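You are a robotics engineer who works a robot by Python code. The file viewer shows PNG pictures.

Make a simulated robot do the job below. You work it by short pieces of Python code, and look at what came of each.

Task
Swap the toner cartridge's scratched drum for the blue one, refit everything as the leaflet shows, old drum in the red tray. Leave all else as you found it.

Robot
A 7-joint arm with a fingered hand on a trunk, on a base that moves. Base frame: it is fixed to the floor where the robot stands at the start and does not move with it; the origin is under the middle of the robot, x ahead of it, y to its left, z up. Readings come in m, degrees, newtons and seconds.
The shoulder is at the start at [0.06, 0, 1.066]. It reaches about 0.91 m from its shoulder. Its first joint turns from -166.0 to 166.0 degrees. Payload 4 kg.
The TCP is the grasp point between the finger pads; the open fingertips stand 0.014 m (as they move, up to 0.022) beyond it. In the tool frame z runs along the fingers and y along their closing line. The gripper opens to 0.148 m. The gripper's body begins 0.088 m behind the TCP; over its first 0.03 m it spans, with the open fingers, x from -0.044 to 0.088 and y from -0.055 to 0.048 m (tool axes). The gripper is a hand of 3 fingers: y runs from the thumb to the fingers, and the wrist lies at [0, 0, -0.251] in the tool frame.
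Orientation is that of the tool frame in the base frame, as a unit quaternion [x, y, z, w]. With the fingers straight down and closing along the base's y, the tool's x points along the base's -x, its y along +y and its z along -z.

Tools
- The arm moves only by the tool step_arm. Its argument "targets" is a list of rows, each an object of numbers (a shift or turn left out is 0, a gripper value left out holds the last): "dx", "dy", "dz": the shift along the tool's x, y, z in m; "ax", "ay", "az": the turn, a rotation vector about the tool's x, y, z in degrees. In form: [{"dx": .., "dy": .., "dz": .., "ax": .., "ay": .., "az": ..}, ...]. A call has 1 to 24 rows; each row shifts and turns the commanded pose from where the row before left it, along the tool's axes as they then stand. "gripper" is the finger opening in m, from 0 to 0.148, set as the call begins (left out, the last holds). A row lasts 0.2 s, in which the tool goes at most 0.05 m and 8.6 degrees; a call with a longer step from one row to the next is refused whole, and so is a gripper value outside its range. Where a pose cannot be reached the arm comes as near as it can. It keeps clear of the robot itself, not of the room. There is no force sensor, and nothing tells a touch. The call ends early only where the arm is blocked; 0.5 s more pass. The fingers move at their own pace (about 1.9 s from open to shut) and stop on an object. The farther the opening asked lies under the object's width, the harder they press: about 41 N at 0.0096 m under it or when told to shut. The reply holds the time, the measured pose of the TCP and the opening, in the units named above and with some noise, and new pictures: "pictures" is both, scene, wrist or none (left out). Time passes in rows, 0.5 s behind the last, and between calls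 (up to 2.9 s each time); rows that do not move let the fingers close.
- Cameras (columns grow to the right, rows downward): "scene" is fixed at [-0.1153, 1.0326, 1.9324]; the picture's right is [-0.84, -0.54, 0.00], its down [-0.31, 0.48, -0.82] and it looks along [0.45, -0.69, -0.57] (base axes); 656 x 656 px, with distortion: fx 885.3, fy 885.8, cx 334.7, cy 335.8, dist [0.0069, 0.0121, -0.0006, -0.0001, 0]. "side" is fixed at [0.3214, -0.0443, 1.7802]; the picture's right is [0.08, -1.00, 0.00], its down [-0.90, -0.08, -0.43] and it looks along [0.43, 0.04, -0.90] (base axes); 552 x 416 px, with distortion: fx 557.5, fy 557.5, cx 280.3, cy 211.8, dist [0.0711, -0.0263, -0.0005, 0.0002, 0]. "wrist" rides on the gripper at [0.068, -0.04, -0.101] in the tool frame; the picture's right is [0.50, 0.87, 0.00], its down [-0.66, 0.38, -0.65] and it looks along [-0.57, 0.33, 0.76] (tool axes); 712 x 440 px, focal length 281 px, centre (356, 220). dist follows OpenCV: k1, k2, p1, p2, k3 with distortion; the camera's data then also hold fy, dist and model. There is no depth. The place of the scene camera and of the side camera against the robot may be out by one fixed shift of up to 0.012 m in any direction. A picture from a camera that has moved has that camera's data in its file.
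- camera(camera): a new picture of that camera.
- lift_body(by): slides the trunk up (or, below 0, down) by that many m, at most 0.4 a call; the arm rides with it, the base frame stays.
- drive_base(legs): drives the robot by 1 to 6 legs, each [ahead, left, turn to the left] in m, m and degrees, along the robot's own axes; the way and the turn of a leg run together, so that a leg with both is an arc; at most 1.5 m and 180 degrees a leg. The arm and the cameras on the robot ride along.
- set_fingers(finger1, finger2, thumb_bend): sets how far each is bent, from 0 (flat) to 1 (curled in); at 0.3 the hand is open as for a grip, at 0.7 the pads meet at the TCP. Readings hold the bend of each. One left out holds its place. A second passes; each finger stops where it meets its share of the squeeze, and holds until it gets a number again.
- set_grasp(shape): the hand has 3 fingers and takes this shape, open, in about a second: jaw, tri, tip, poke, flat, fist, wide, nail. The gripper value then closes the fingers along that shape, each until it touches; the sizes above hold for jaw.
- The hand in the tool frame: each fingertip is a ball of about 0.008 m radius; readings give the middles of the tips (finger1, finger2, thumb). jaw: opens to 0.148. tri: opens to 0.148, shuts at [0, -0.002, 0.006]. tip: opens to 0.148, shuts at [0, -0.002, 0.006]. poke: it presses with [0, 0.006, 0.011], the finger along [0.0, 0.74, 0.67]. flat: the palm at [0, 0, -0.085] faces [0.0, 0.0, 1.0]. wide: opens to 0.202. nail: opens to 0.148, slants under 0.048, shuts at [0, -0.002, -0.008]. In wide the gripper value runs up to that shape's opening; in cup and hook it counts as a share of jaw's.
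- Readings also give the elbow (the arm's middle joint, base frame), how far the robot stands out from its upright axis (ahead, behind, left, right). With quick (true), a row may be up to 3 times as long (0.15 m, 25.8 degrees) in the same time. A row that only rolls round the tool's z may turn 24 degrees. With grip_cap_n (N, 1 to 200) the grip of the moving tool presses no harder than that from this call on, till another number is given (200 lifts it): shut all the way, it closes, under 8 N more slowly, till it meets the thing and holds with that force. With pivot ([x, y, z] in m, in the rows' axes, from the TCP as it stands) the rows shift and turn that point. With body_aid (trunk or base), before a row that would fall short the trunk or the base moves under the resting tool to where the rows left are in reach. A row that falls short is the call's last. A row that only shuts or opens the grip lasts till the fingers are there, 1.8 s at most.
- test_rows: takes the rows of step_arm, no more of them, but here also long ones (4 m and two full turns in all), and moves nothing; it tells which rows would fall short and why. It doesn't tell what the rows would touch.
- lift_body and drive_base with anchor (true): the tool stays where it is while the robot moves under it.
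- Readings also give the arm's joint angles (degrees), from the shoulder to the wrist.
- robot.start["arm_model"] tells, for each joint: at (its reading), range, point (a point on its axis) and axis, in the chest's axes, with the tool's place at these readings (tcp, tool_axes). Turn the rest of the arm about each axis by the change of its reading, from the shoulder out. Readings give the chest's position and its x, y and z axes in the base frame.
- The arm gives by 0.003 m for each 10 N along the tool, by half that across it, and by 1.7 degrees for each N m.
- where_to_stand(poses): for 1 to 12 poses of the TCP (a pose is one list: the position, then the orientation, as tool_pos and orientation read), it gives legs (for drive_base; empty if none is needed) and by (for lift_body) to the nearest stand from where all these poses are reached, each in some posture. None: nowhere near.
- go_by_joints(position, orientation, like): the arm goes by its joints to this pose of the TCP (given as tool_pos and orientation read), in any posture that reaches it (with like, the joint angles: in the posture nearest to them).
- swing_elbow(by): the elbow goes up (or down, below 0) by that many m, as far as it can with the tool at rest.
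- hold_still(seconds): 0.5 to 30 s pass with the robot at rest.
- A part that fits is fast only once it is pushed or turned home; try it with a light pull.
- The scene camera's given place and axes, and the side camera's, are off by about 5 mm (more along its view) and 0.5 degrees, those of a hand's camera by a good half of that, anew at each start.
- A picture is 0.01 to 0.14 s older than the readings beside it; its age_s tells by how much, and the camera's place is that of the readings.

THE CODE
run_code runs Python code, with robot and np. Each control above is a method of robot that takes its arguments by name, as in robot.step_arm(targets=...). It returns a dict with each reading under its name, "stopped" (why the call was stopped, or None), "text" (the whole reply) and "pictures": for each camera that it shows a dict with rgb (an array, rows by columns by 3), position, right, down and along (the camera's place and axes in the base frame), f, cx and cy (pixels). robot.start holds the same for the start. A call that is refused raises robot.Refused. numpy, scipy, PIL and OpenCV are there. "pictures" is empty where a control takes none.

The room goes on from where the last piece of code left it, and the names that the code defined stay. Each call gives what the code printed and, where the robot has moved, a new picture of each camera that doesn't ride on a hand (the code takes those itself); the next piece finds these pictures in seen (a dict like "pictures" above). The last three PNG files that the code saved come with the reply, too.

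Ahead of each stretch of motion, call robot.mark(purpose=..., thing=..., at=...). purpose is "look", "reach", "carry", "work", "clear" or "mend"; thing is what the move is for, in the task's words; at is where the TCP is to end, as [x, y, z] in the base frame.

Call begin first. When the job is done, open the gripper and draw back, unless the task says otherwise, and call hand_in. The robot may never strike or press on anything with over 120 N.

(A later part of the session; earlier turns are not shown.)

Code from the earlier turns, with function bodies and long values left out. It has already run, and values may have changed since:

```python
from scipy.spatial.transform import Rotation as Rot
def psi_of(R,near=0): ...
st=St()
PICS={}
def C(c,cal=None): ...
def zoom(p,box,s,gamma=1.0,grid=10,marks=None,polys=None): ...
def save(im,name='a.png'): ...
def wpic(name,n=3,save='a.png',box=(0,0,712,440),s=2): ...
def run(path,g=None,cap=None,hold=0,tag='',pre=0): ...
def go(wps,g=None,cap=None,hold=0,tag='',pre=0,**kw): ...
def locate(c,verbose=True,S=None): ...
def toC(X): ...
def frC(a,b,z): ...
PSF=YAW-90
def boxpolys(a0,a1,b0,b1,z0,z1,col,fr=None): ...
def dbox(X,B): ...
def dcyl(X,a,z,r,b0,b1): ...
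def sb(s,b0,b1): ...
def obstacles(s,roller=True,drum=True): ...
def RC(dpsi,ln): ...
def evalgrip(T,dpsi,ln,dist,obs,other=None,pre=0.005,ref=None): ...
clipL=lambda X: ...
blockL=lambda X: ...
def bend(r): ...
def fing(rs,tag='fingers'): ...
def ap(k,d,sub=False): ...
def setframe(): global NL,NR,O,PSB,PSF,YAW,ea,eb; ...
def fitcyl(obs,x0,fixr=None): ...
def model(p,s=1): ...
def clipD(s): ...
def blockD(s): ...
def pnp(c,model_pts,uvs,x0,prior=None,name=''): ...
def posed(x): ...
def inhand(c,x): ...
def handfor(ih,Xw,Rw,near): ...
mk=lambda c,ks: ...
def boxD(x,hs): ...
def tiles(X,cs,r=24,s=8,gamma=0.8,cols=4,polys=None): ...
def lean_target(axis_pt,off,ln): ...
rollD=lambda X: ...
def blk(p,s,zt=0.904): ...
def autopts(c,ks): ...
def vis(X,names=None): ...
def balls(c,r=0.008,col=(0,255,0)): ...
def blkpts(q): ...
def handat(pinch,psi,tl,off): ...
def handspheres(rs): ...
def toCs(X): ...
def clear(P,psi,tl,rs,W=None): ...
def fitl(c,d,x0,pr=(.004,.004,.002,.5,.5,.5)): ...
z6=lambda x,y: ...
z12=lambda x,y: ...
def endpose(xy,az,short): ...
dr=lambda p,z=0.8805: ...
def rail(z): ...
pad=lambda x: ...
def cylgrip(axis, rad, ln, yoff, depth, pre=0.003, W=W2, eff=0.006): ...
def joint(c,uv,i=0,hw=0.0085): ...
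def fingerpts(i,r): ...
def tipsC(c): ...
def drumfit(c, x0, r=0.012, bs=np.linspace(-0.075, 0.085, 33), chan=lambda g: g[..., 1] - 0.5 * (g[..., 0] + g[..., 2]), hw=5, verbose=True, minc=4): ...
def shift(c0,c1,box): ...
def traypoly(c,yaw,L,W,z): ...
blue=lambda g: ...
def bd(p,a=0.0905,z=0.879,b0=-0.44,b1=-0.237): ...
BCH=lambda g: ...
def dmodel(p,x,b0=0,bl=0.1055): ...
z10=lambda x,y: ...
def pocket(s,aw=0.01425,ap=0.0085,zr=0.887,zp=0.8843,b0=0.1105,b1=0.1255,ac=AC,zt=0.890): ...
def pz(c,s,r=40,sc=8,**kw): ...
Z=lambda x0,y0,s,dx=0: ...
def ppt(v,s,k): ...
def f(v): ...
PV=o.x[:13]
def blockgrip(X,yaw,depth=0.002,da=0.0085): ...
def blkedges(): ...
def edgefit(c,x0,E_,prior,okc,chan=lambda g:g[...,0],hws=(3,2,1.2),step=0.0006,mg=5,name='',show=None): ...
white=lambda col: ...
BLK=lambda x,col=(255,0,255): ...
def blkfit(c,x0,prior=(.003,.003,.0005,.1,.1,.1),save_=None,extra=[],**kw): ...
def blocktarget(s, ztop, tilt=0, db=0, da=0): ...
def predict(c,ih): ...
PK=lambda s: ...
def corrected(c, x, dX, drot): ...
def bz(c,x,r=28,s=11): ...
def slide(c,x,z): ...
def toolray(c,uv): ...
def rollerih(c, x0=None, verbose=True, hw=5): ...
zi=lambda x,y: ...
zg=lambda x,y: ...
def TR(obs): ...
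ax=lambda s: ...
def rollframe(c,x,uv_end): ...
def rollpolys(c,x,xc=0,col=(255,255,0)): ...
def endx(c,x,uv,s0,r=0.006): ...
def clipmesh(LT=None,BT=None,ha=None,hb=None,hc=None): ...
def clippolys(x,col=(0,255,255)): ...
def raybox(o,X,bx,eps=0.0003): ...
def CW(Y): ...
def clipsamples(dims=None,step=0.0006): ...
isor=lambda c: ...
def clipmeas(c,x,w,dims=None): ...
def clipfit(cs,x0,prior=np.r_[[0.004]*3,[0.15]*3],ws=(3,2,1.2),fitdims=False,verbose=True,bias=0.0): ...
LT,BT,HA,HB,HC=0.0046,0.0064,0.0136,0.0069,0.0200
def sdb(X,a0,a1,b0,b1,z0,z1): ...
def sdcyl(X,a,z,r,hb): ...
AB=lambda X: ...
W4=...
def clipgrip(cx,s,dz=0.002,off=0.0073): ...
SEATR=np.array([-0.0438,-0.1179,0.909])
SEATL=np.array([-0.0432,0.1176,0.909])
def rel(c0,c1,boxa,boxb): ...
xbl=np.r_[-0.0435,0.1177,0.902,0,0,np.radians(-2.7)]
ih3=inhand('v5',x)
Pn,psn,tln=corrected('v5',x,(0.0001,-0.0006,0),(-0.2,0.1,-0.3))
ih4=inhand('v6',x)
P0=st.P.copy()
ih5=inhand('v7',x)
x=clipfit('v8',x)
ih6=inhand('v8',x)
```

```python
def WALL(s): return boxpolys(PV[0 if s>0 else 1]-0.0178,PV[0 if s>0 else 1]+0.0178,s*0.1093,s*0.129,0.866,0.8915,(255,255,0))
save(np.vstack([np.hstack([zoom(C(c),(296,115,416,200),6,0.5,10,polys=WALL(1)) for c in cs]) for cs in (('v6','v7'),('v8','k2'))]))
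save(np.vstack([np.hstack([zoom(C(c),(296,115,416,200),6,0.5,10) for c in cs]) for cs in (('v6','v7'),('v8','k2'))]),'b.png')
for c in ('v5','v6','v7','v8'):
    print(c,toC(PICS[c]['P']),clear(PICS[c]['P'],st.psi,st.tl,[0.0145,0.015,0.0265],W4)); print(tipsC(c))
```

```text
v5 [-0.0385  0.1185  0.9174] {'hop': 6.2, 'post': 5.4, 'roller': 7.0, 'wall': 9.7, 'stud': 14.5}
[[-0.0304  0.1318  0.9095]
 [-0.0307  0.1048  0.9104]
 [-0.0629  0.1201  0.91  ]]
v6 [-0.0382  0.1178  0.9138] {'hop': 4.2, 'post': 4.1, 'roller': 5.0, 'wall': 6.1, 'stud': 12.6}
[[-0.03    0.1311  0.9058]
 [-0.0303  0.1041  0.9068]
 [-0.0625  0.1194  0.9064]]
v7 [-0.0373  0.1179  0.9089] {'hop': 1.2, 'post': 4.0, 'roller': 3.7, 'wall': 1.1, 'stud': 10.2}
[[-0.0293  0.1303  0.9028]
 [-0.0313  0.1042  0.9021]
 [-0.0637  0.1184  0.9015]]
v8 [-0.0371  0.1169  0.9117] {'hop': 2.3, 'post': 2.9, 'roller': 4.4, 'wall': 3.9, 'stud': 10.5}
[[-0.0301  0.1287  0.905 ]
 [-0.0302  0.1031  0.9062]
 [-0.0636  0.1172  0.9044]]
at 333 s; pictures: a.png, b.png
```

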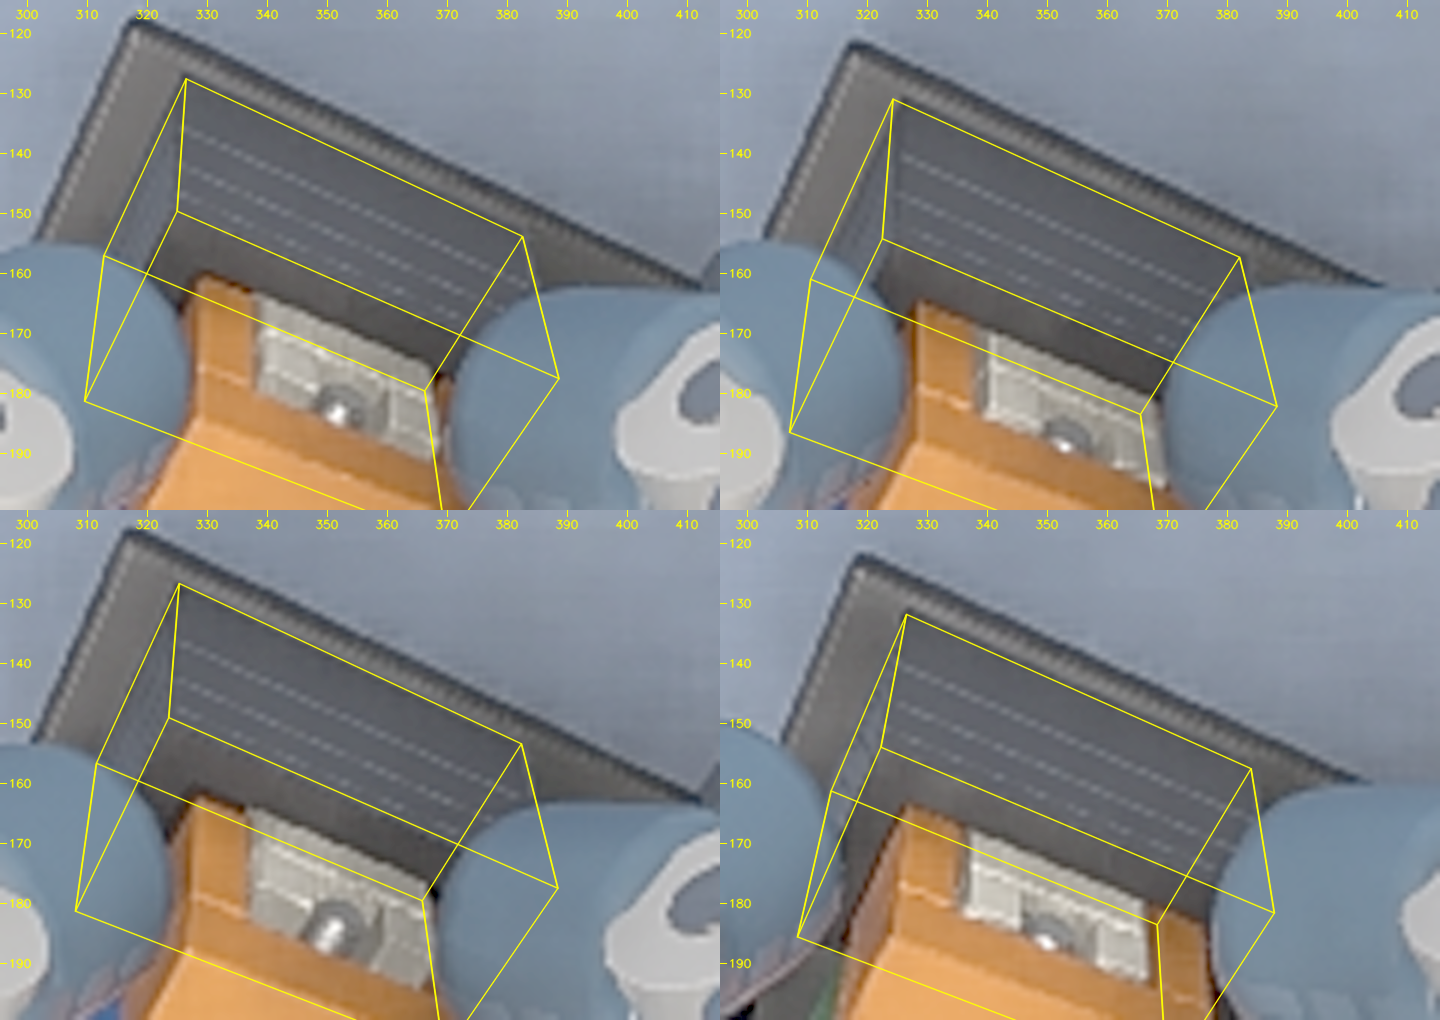

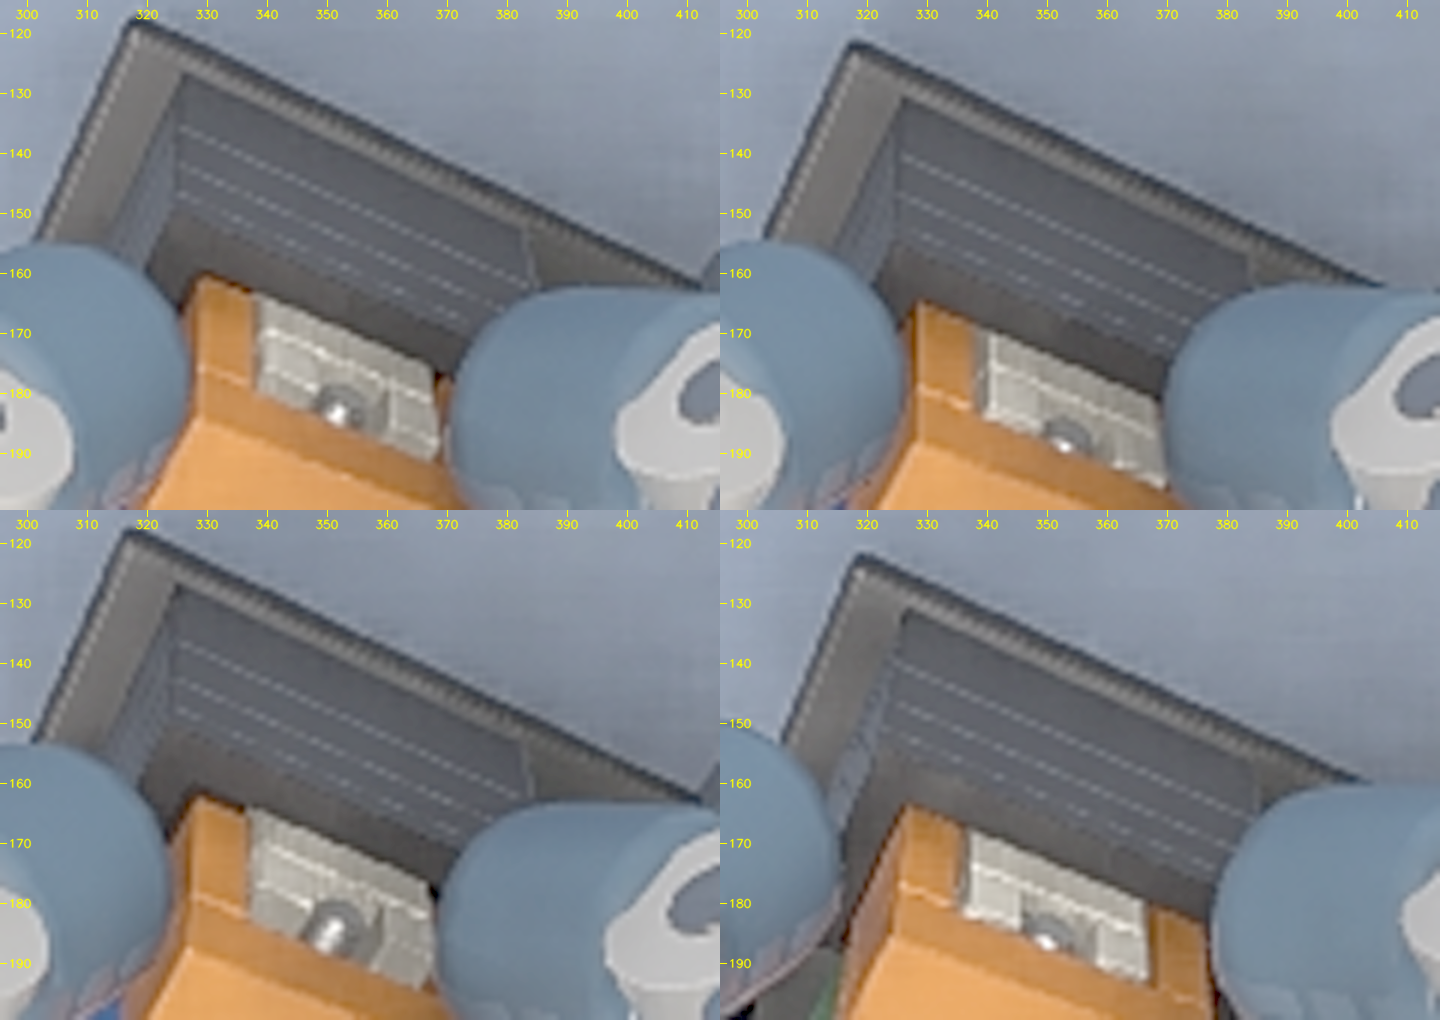

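```python
for cs,S in ((('k3','k4','k5'),SEATL),(('r2','r3'),SEATR)):
    x0=clipfit(cs[0],np.r_[S,0,0,0]);i0=inhand(cs[0],x0)
    for c in cs[1:]:
        xx=clipfit(c,predict(c,i0),prior=np.r_[[0.006]*3,[0.3]*3],ws=(6,5,4,3,2,1.2));i1=inhand(c,xx);print('   in hand',((i1[0]-i0[0])*1000).round(1),np.degrees(Rot.from_matrix(i1[1]@i0[1].T).as_rotvec()).round(1), 'cmd err',((PICS[c]['P']-PICS[c]['cmd'][:3])*1000).round(1))
for c in ('u6','u7','u8','u9','u10'): print(c,tipsC(c).round(4).tolist())
for c in ('j6','j7','i11','i12'): print(c,toC(PICS[c]['P']),PICS[c]['tips'].tolist(),((PICS[c]['P']-PICS[c]['cmd'][:3])*1000).round(1),psi_of(PICS[c]['R'],-90))
```

```text
['k3'] pos [-41.6 117.9 910.2] rot [-0.6  4.  -0.3] +- [0.1 0.2 0.4] [0.4 0.6 0.5] n [165] res 0.17 
['k4'] pos [-38.7 122.2 919.5] rot [-0.1  8.5 -8.3] +- [0.1 0.2 0.3] [0.4 0.2 0.2] n [240] res 0.18 
   in hand [ 3.6  2.2 -1.2] [ 4.3 -0.1  8.2] cmd err [-0.2 -0.7  2. ]
['k5'] pos [-39.2 122.  948.8] rot [-1.6  6.2 -9.9] +- [0.1 0.2 0.3] [0.3 0.2 0.2] n [219] res 0.18 
   in hand [ 3.6  2.2 -0.2] [ 2.  -1.5  9.6] cmd err [-0.8 -0.9  2.3]
['r2'] pos [ -43.2 -118.2  908.3] rot [-0.5  0.5 -0. ] +- [0.1 0.2 0.3] [0.4 0.3 0.3] n [199] res 0.11 
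['r3'] pos [ -41.5 -119.   941.5] rot [0.2 2.2 1.1] +- [0.1 0.2 0.3] [0.3 0.3 0.2] n [197] res 0.1 
   in hand [-0.4  2.1 -0.3] [ 1.7  0.9 -1.1] cmd err [-0.5 -0.9  2.3]
u6 [[-0.0322, -0.1039, 0.9047], [-0.0315, -0.1307, 0.9058], [-0.0643, -0.12, 0.9063]]
u7 [[-0.0317, -0.1049, 0.9031], [-0.0318, -0.1306, 0.9035], [-0.0645, -0.1199, 0.904]]
u8 [[-0.0317, -0.1047, 0.9018], [-0.0311, -0.1309, 0.9019], [-0.0651, -0.1208, 0.9017]]
u9 [[-0.0317, -0.1043, 0.9035], [-0.0304, -0.1304, 0.9023], [-0.0652, -0.1197, 0.9019]]
u10 [[-0.0313, -0.1043, 0.9029], [-0.0302, -0.1307, 0.9031], [-0.0648, -0.1203, 0.9034]]
j6 [-0.0343  0.1202  0.9245] [[0.0111, 0.0071, 0.005], [-0.0121, 0.0085, 0.0062], [-0.0008, -0.0294, 0.0068]] [ 1.4 -0.5  4.1] -82.65800411291737
j7 [-0.0433  0.1176  0.9186] [[0.0046, 0.0037, 0.0081], [-0.0067, 0.002, 0.0065], [0.0004, -0.0086, 0.0062]] [ 0.9 -0.8  9.3] -85.31203065543107
i11 [-0.0432 -0.1172  0.9179] [[0.0055, 0.0023, 0.0069], [-0.0055, 0.0018, 0.007], [-0.0002, -0.0073, 0.0055]] [ 1.6 -0.6  9.4] -85.08274872879392
i12 [-0.0444 -0.1174  0.9421] [[0.0169, 0.0097, 0.0062], [-0.0166, 0.01, 0.0056], [0.0003, -0.0198, 0.0062]] [ 0.4 -0.9  3.6] -85.20992395461663
at 333 s; pictures: none, as the robot has not moved
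```

```python
robot.mark(purpose='work',thing='left orange clip',at=list(map(float,frC(-0.038,0.1185,0.9095))))
Pn,psn,tln=corrected('v8',x,(-0.0003,0.0012,0),(-1.5,0,0.2))
run([np.r_[st.P+[0,0,0.004],st.psi,st.tl],np.r_[Pn+[0,0,0.010],psn,tln],np.r_[Pn+[0,0,0.0135],psn,tln]])
wpic('v9',save=None);locate('v9');x=clipfit('v9',predict('v9',ih6));ih7=inhand('v9',x);print((ih7[0]-ih6[0])*1000,np.degrees(Rot.from_matrix(ih7[1]@ih6[1].T).as_rotvec()))
print('legs',toC(posed(x)(0,0,-HC))*1000);blkfit('v9',xbl)
save(np.hstack([zoom(C('v9'),(311,120,401,235),8,0.5,10,polys=clippolys(x)+PK(1)+WALL(1)[:1]),zoom(C('v9'),(311,120,401,235),8,0.5,10)]))
```

```text
(3 rows) t 333.5 stop None P [0.6957 0.1192 0.9245] psi -87.47 tilt [ 3.09 -0.73] err mm [ 0.1 -2.7  3.2] fk err [ 0.9 -1.4  4.5] open 0.0209
   J [-63.0, 24.4, -23.0, 108.4, 9.2, 47.4, 33.5] tips [[0.0119, 0.0062, 0.0073], [-0.0136, 0.0071, 0.0056], [-0.0008, -0.0268, 0.006]] chest z 1.0658
  located v9 [0.6963 0.1195 0.9252] [0.6 0.4 0.6] n 117 med res 0.15 cmd err [ 0.8 -2.4  3.9]
['v9'] pos [-43.4 116.7 924.9] rot [-2.   0.  -0.5] +- [0.1 0.2 0.3] [0.4 0.3 0.2] n [236] res 0.11 
[ 0.0022 -0.0149 -0.0832] [ 0.3036 -2.0148  0.5472]
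legs [-43.4467 116.0142 904.9242]
block v9 pos [-42.8 117.  900.5] rot [-4.8 -1.9 -1.6] n 116 / 186 res 0.15
at 334 s; pictures: scene, side, a.png
```

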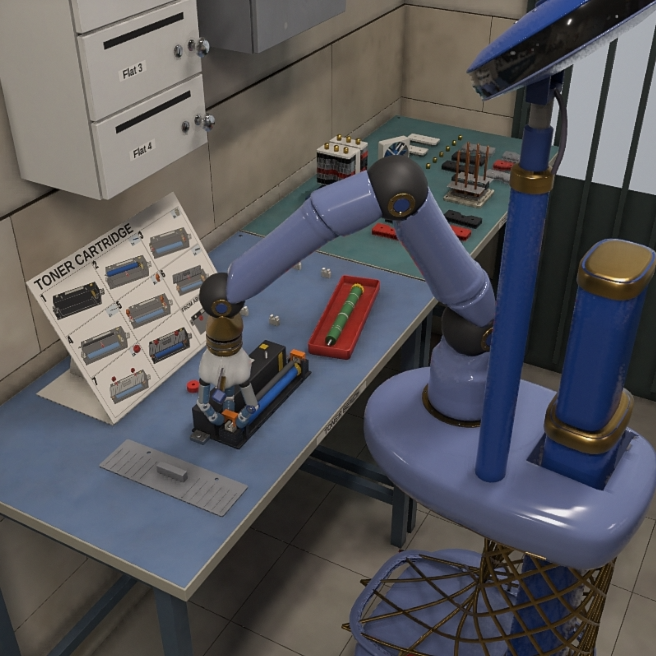

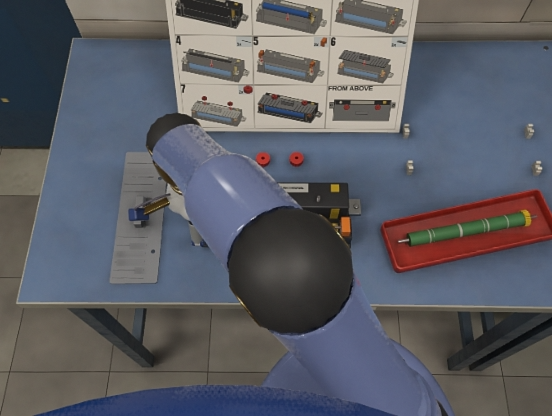

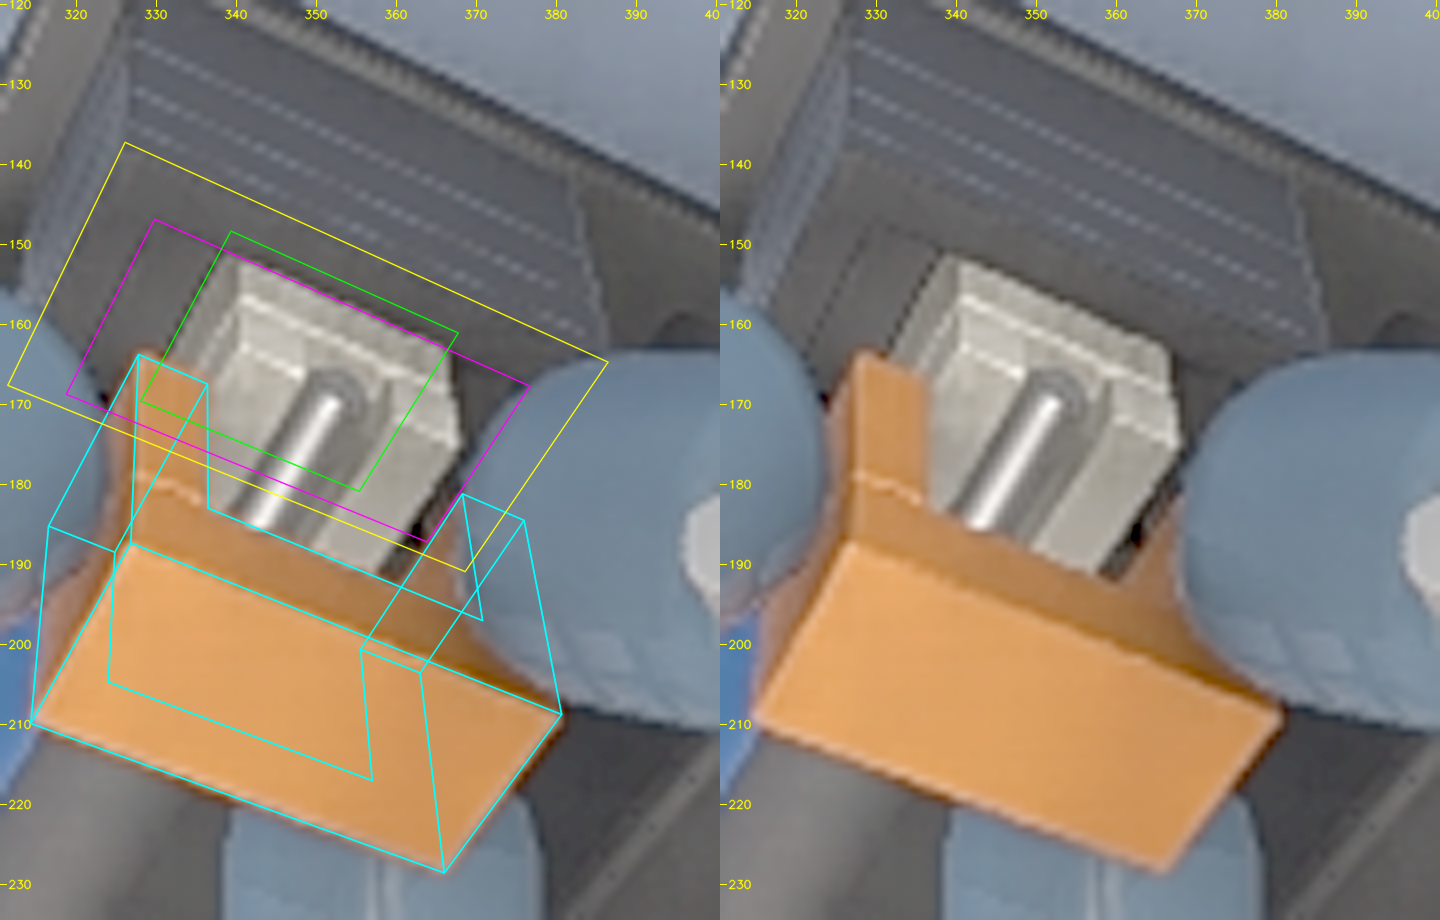

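```python
for c in ('k5','b7','b8','v4','v9'):
    try: blkfit(c,np.r_[-0.0432,0.1177,0.902,0,0,0],prior=(.003,.003,.003,.1,.1,.1))
    except Exception as ex: print(c,ex)
for c in ('r3','b0','b1','u4'):
    try: blkfit(c,np.r_[-0.044,-0.1177,0.902,0,0,0],prior=(.003,.003,.003,.1,.1,.1))
    except Exception as ex: print(c,ex)
x0=np.r_[-0.0432,0.1177,0.902,0,0,0]
save(tiles(frC(-0.0432,0.1177,0.897),['k5','b7','v4','v9','k2','v7'],r=24,s=10,gamma=0.9,cols=3,polys=BLK(x0)),'a.png')
save(tiles(frC(-0.0432,0.1177,0.897),['k5','b7','v4','v9','k2','v7'],r=24,s=10,gamma=0.9,cols=3),'b.png')
```

```text
block k5 pos [-43.5 117.4 902.1] rot [-7.3 -1.1 -1.6] n 173 / 186 res 0.18
block b7 pos [-42.9 117.7 902.3] rot [-2.6 -0.4 -0.4] n 151 / 186 res 0.11
block b8 pos [-44.4 115.3 902.5] rot [ 8.5 -7.3 -0.4] n 112 / 186 res 0.17
block v4 pos [-42.8 117.  900.1] rot [-4.2 -1.2 -1.4] n 110 / 186 res 0.11
block v9 pos [-42.7 116.9 900.3] rot [-4.5 -1.8 -1.5] n 117 / 186 res 0.13
block r3 pos [ -43.7 -118.6  900. ] rot [-0.9 -1.1  0.1] n 148 / 186 res 0.1
block b0 pos [ -43.9 -118.6  900.4] rot [-1.  -1.3  0.9] n 158 / 186 res 0.19
block b1 pos [ -43.6 -119.   900.1] rot [-1.1 -1.9  0.3] n 155 / 186 res 0.11
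block u4 pos [ -43.9 -118.4  900.5] rot [-1.  -2.3  2.6] n 124 / 186 res 0.17
at 334 s; pictures: a.png, b.png
```

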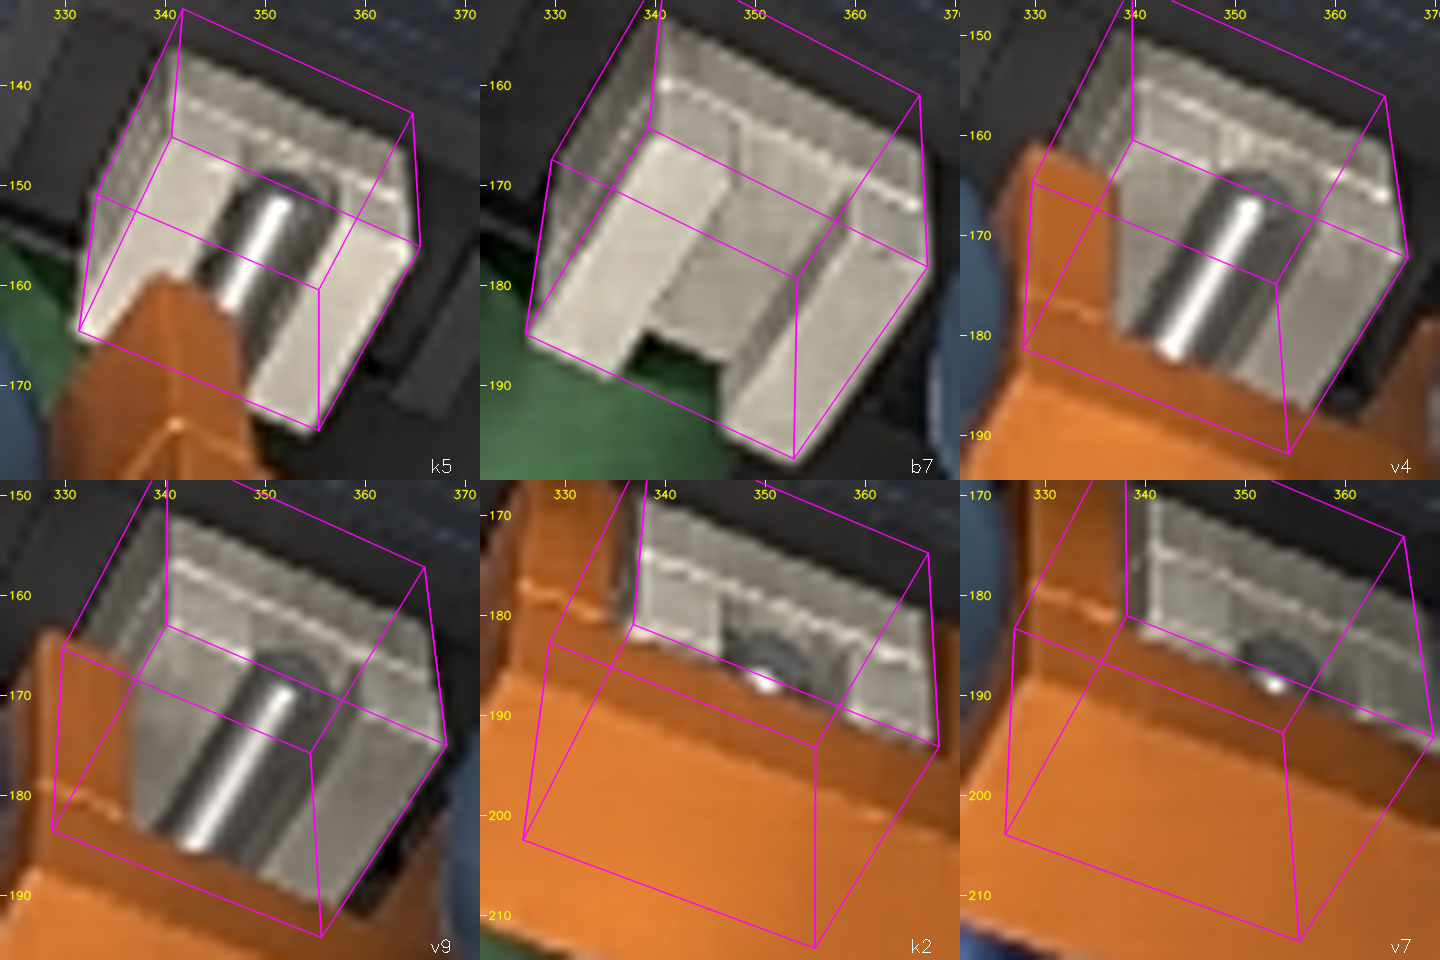

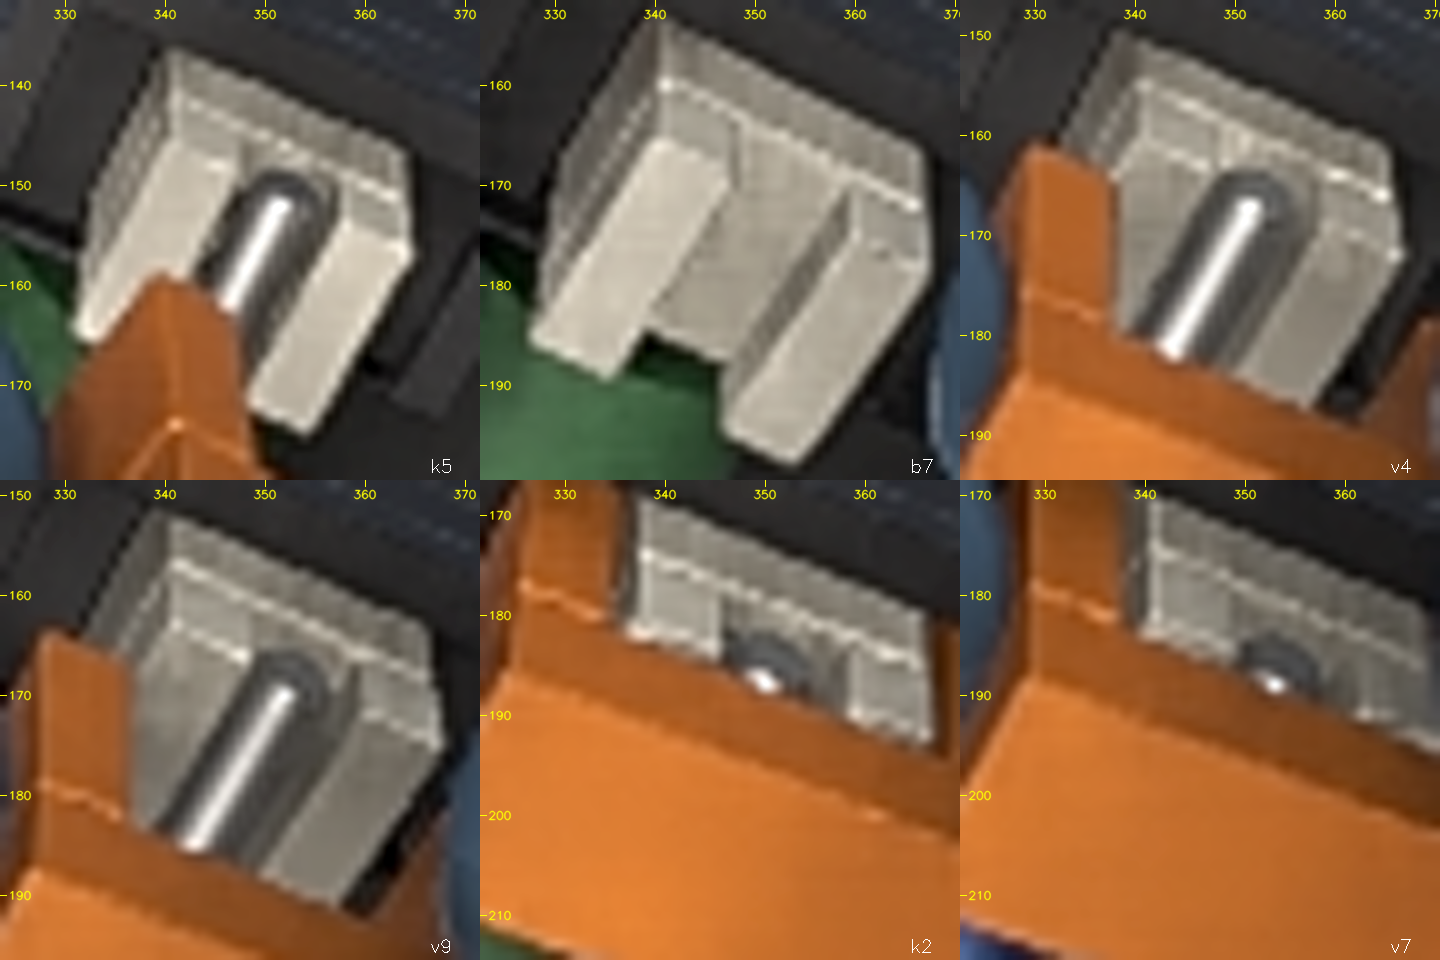

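```python
Pn,psn,tln=corrected('v9',x,(0.0001,0.0,0),(1.9,0,0.4))
run([np.r_[Pn+[0,0,z],psn,tln] for z in (-0.002,-0.006,-0.010,-0.0128)])
wpic('v10',save=None);locate('v10');x=clipfit('v10',predict('v10',ih7));ih8=inhand('v10',x);print((ih8[0]-ih7[0])*1000,np.degrees(Rot.from_matrix(ih8[1]@ih7[1].T).as_rotvec()))
print('legs',toC(posed(x)(0,0,-HC))*1000)
save(np.hstack([zoom(C('v10'),(311,135,401,235),8,0.5,10,polys=clippolys(x)+PK(1)+WALL(1)[:1]),zoom(C('v10'),(311,135,401,235),8,0.5,10)]))
```

```text
(4 rows) t 334.6 stop None P [0.6958 0.121  0.9124] psi -87.02 tilt [2.81 1.13] err mm [ 0.1 -0.9  3.8] fk err [ 0.6 -0.3  4.3] open 0.0211
   J [-61.2, 25.0, -21.6, 110.0, 11.5, 44.2, 30.8] tips [[0.0119, 0.0062, 0.0073], [-0.0136, 0.0071, 0.0056], [-0.0008, -0.0268, 0.006]] chest z 1.0658
  located v10 [0.6962 0.1206 0.9129] [ 0.4 -0.5  0.5] n 114 med res 0.17 cmd err [ 0.5 -1.4  4.4]
['v10'] pos [-43.4 117.6 912.4] rot [-0.4 -0.5  0.4] +- [0.1 0.2 0.3] [0.4 0.3 0.2] n [232] res 0.16 
[-0.1325  0.0552  0.2161] [-0.6724 -0.2328 -0.4827]
legs [-43.2552 117.4868 892.3927]
at 335 s; pictures: scene, side, a.png
```

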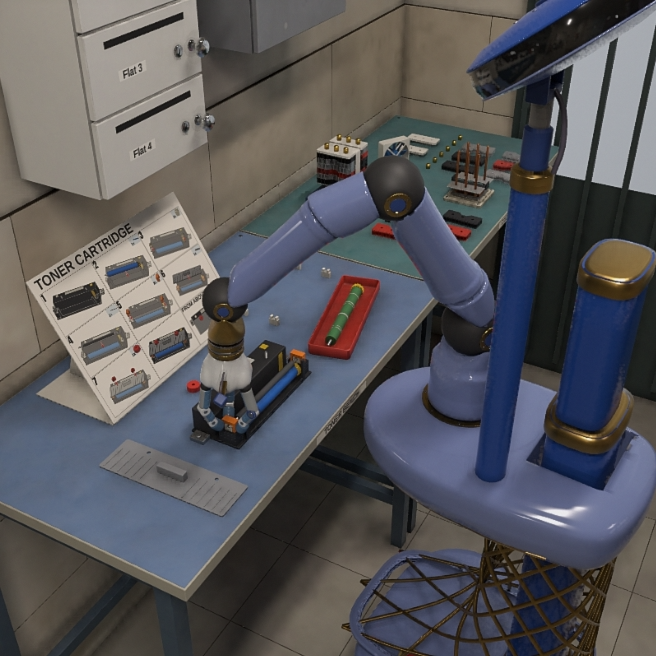

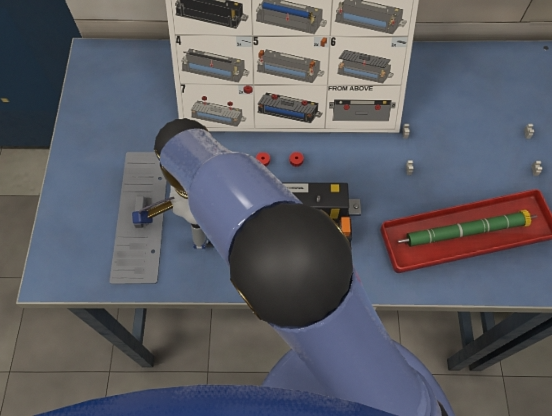

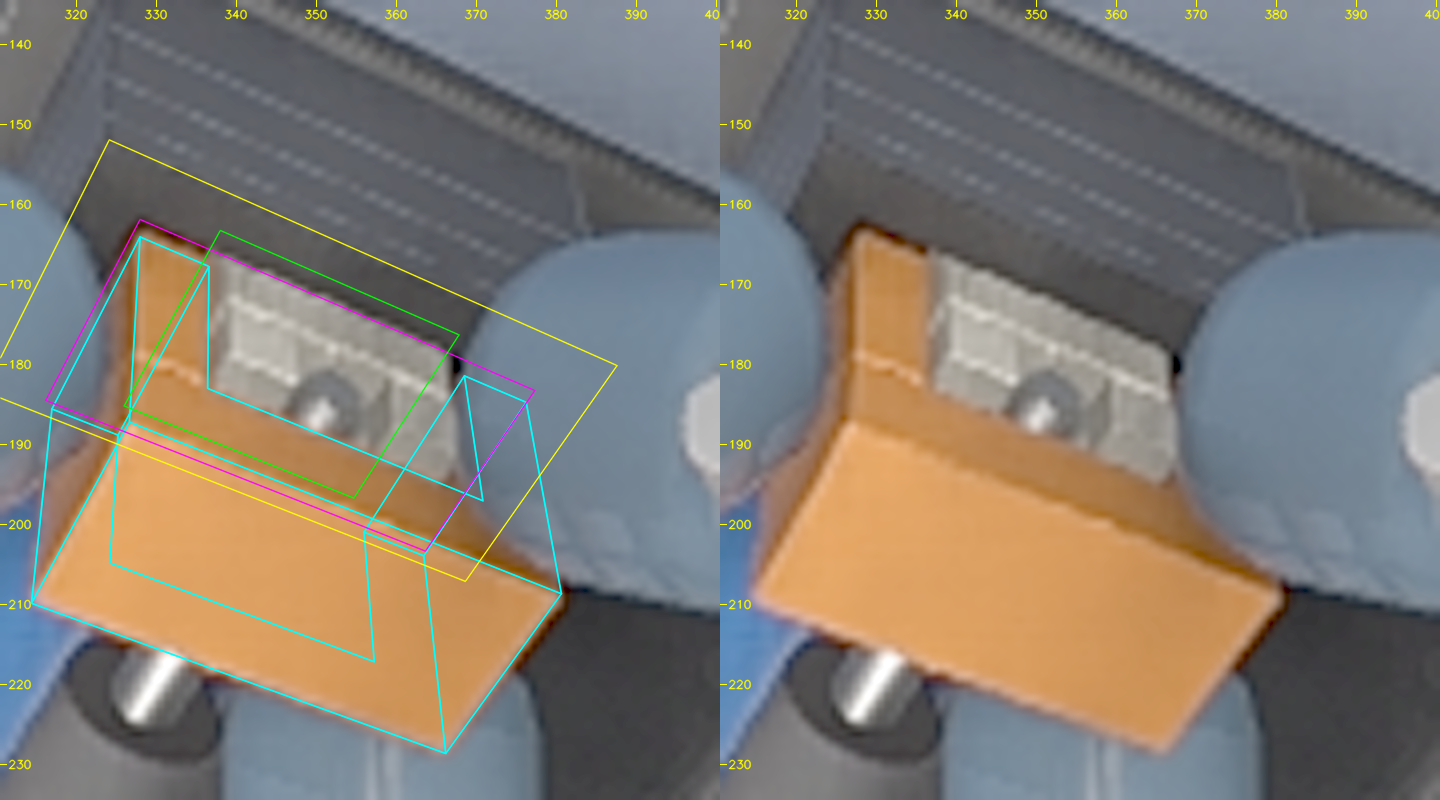

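```python
P0=st.P.copy()
run([np.r_[P0+[0,0,z],st.psi,st.tl] for z in (-0.0015,-0.003,-0.0042)])
wpic('v11',save=None);locate('v11');x=clipfit('v11',predict('v11',ih8));ih9=inhand('v11',x);print((ih9[0]-ih8[0])*1000,np.degrees(Rot.from_matrix(ih9[1]@ih8[1].T).as_rotvec()))
if x[2]<0.9102:
    fing([0.020,0.0185,0.0312])
    wpic('v12',save=None);locate('v12');x=clipfit('v12',x)
    save(np.hstack([zoom(C('v11'),(311,135,401,235),8,0.5,10),zoom(C('v12'),(311,135,401,235),8,0.5,10)]))
else: save(zoom(C('v11'),(311,135,401,235),8,0.5,10))
```

```text
(3 rows) t 335.5 stop None P [0.6965 0.1208 0.9087] psi -86.97 tilt [2.91 1.17] err mm [ 0.8 -1.2  4.4] fk err [ 0.9 -0.7  5. ] open 0.0212
   J [-61.1, 25.3, -21.5, 110.3, 11.6, 43.5, 30.7] tips [[0.0119, 0.0062, 0.0073], [-0.0144, 0.0075, 0.0063], [-0.0008, -0.0268, 0.006]] chest z 1.0659
  located v11 [0.6966 0.1204 0.909 ] [ 0.2 -0.4  0.3] n 113 med res 0.19 cmd err [ 1.  -1.5  4.7]
['v11'] pos [-41.8 117.  909.6] rot [0.1 2.8 0.5] +- [0.1 0.2 0.3] [0.4 0.2 0.2] n [241] res 0.11 
[-0.3791  1.2497 -1.1045] [ 3.378   0.3432 -0.2025]
fingers t 336.4 stop None P [0.6956 0.1209 0.9074] psi -86.93 tilt [2.85 1.13] err mm [-0.1 -1.1  3. ] fk err [ 0.4 -1.1  3.7] open 0.0305
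   J [-61.0, 25.4, -21.4, 110.4, 11.7, 43.4, 30.7] tips [[0.0174, 0.0099, 0.0078], [-0.0158, 0.0095, 0.0059], [0.0, -0.0321, 0.0063]] chest z 1.0658
   bend [0.63, 0.64, 0.57] r [20.0184 18.4328 32.1   ] asked [20.  18.5 31.2]
  located v12 [0.6955 0.1202 0.9083] [-0.1 -0.6  1. ] n 108 med res 0.15 cmd err [-0.1 -1.7  4. ]
['v12'] pos [-43.9 117.3 910.8] rot [ 0.1  0.1 -0.3] +- [0.1 0.1 0.2] [0.3 0.2 0.2] n [289] res 0.11
at 336 s; pictures: scene, side, a.png
```

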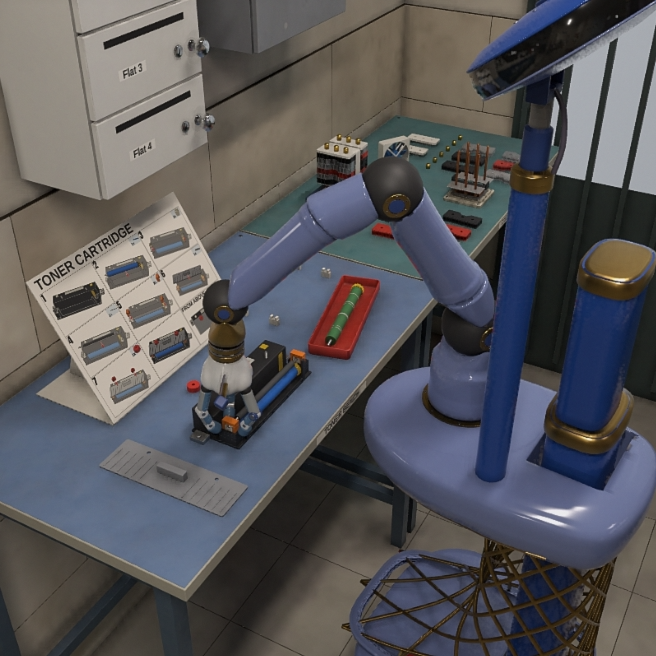

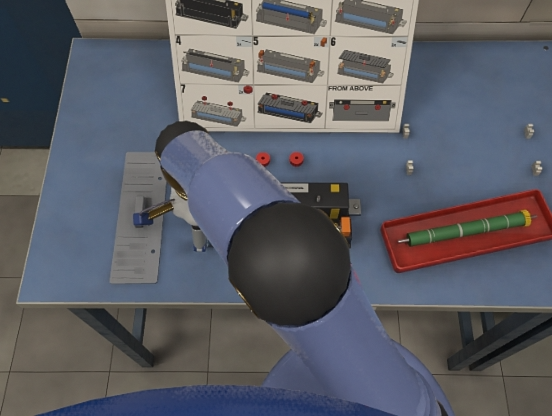

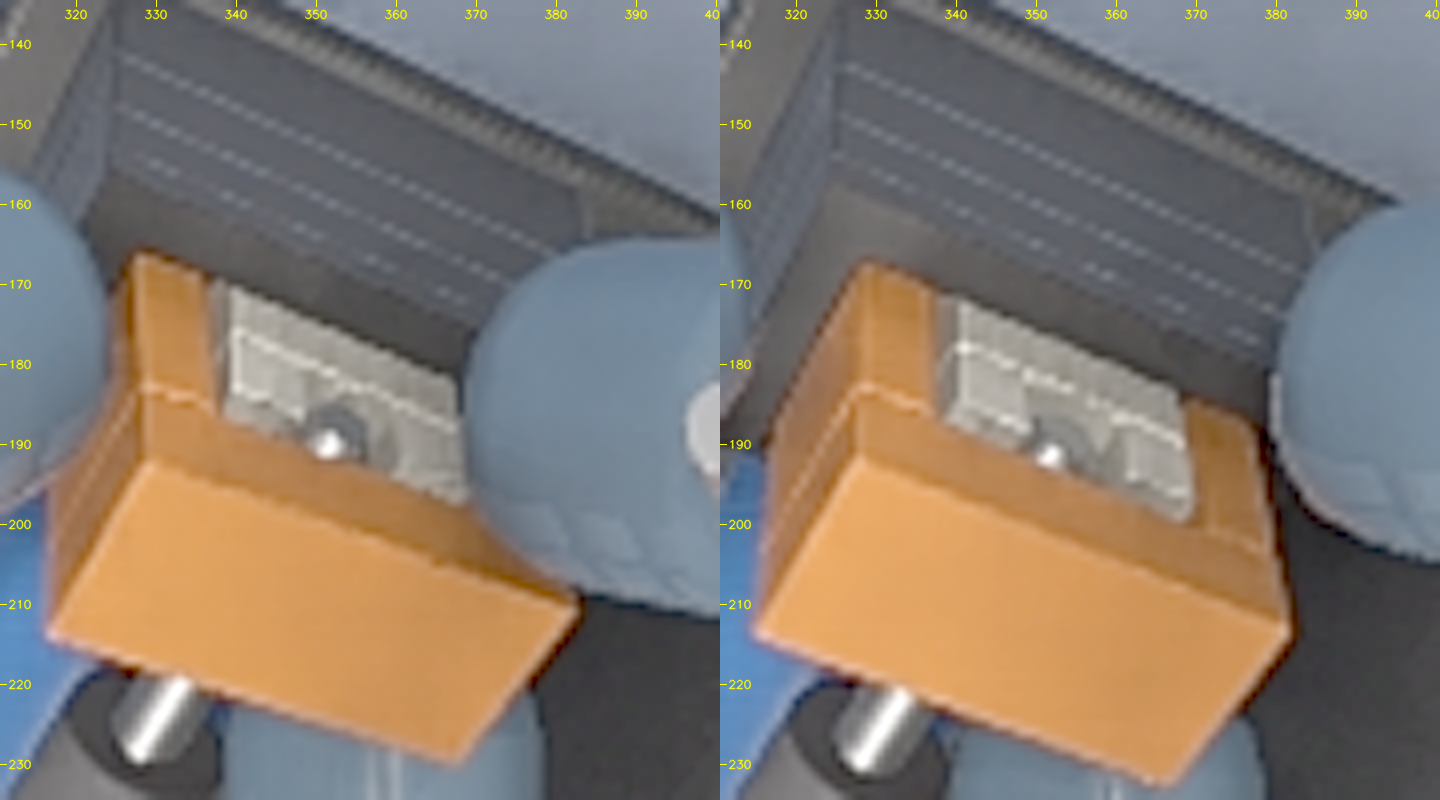

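```python
e=np.array([0.0005,-0.0012,0.0042])
T=frC(-0.0432+0.0009,0.1176,0.9206)-e
robot.mark(purpose='work',thing='left orange clip',at=list(map(float,frC(-0.0423,0.1176,0.9256))))
go([(st.P+[0,0,0.018],st.psi,0.012,st.tl),(T+[0,0,0.0145],PSF-2,0.01)],rad=0.005)
run([np.r_[T+[0,0,z],st.psi,0,0] for z in (0.0125,0.009,0.006,0.003,0.0)],g=0,cap=8,pre=2)
wpic('v13',save=None);locate('v13');x=clipfit('v13',np.r_[SEATL,0,0,0])
save(np.hstack([zoom(C('v13'),(311,120,401,235),8,0.5,10,polys=clippolys(x)+PK(1)+WALL(1)[:1]),zoom(C('v13'),(311,120,401,235),8,0.5,10)]))
```

```text
(3 rows) t 337.4 stop None P [0.6903 0.1188 0.9356] psi -87.54 tilt [0.18 0.04] err mm [-1.3 -1.4  4.7] fk err [ 0.3 -1.5  4.1] open 0.0315
   J [-61.9, 23.8, -23.2, 107.3, 11.8, 51.0, 30.7] tips [[0.0174, 0.0103, 0.006], [-0.0158, 0.0095, 0.0059], [0.0, -0.0321, 0.0063]] chest z 1.0663
 (7 rows) t 340.0 stop None P [0.6927 0.1179 0.9257] psi -87.54 tilt [0.37 0.21] err mm [ 1.2 -2.3  9.3] fk err [ 1.8 -0.8  8.5] open 0.0
   J [-61.5, 24.9, -22.8, 107.7, 12.3, 49.4, 30.3] tips [[0.0057, 0.0026, 0.0075], [-0.0064, 0.0018, 0.0075], [0.0, -0.008, 0.0052]] chest z 1.0666
  located v13 [0.6933 0.1179 0.9258] [ 0.6 -0.   0.2] n 100 med res 0.11 cmd err [ 1.8 -2.3  9.4]
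['v13'] pos [-43.  117.7 910.6] rot [-1.   0.6 -0.2] +- [0.3 0.7 1.3] [0.6 0.4 0.3] n [108] res 0.19
at 340 s; pictures: scene, side, a.png
```

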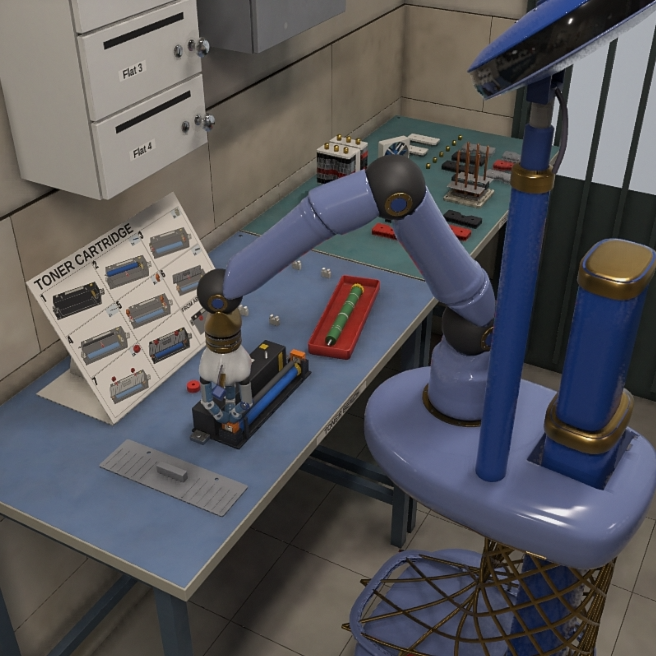

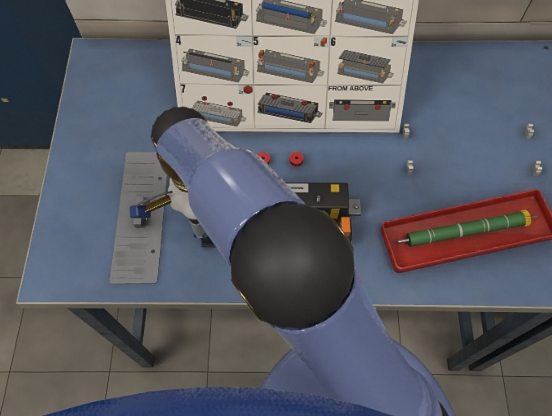

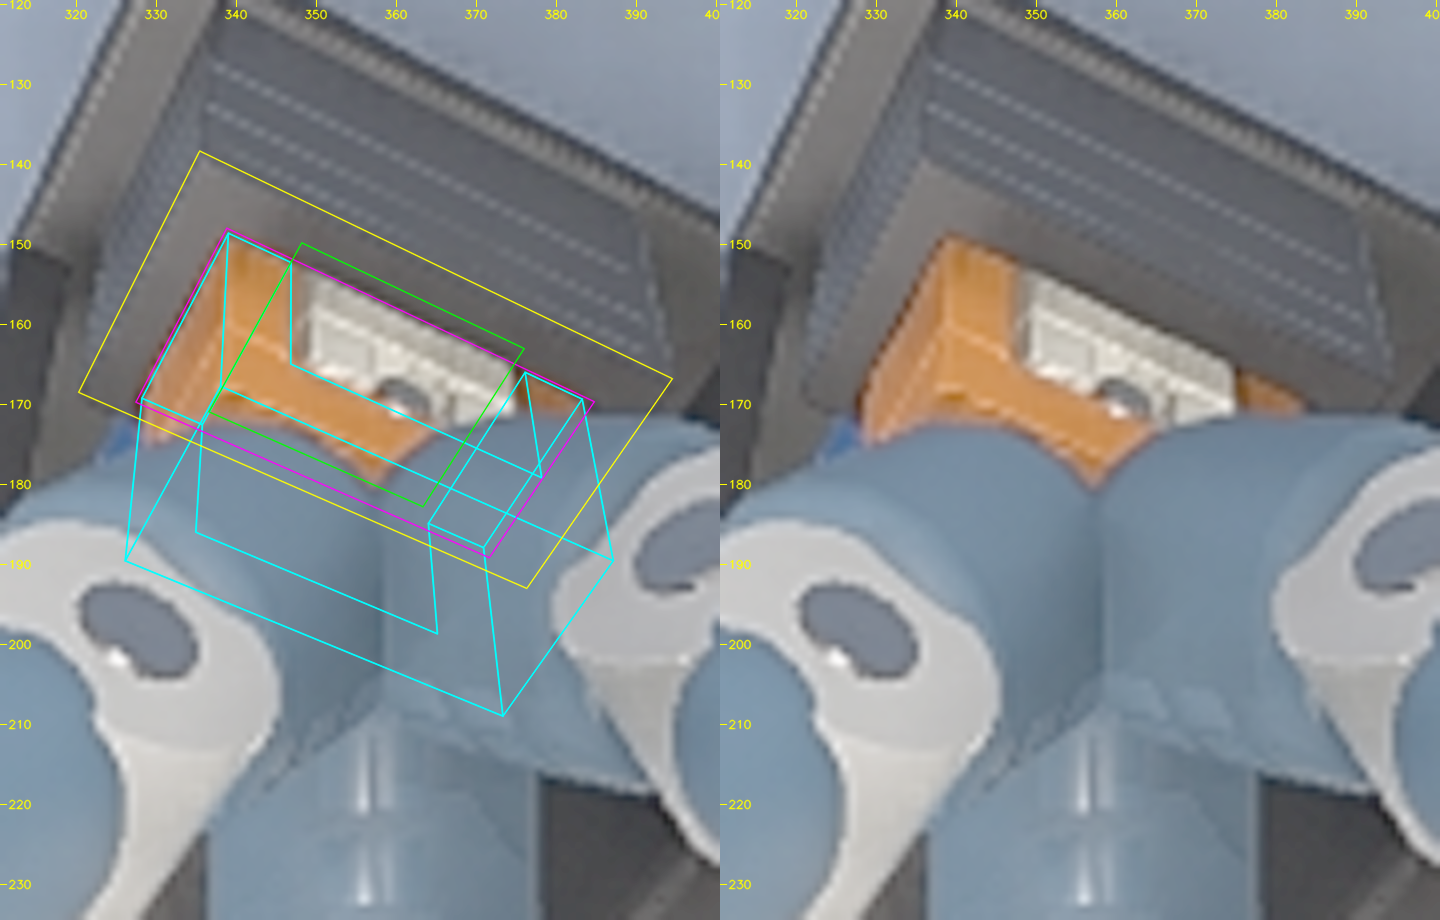

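```python
robot.mark(purpose='clear',thing='left orange clip',at=list(map(float,st.M+[0,0,0.016])))
run([np.r_[st.P+[0,0,z],st.psi,0,0] for z in (0.004,0.009)])
run([np.r_[st.P+[0,0,z],st.psi,0,0] for z in (0.004,0.009)],g=0.045)
wpic('v14',save=None);locate('v14');x=clipfit('v14',np.r_[SEATL,0,0,0])
for c in ('k1','k2','v12'): clipfit(c,np.r_[SEATL,0,0,0])
save(np.hstack([zoom(C('v14'),(311,120,401,235),8,0.5,10),zoom(C('k1'),(301,120,391,235),8,0.5,10)]))
```

```text
(2 rows) t 340.7 stop None P [0.6924 0.1186 0.9288] psi -87.47 tilt [0.2  0.08] err mm [ 0.9 -1.6  3.4] fk err [ 1.2 -0.8  3.9] open 0.0
   J [-61.5, 24.5, -22.8, 107.4, 12.1, 50.2, 30.5] tips [[0.0057, 0.0026, 0.0075], [-0.0064, 0.0018, 0.0075], [0.0, -0.0078, 0.006]] chest z 1.066
 (2 rows) t 341.6 stop None P [0.6911 0.1182 0.9387] psi -87.44 tilt [0.11 0.04] err mm [-0.4 -2.   4.3] fk err [ 0.8 -1.3  4.1] open 0.0419
   J [-61.7, 23.6, -23.0, 106.9, 11.5, 51.6, 31.0] tips [[0.0246, 0.0153, 0.0067], [-0.0272, 0.014, 0.0054], [-0.0001, -0.0302, 0.0064]] chest z 1.0663
  located v14 [0.6917 0.1185 0.9391] [0.6 0.3 0.3] n 113 med res 0.14 cmd err [ 0.2 -1.7  4.7]
['v14'] pos [-43.5 117.7 910. ] rot [-1.   0.1 -0.1] +- [0.1 0.1 0.3] [0.3 0.3 0.2] n [284] res 0.11 
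['k1'] pos [-43.7 118.2 909.6] rot [-1.6  0.   0. ] +- [0.1 0.2 0.3] [0.3 0.3 0.2] n [256] res 0.12 
['k2'] pos [-43.2 117.6 909.2] rot [-1.2  0.2 -0.1] +- [0.1 0.1 0.2] [0.3 0.2 0.2] n [286] res 0.18 
['v12'] pos [-43.9 117.3 910.8] rot [ 0.1  0.1 -0.3] +- [0.1 0.1 0.2] [0.3 0.2 0.2] n [289] res 0.11
at 342 s; pictures: scene, side, a.png
```

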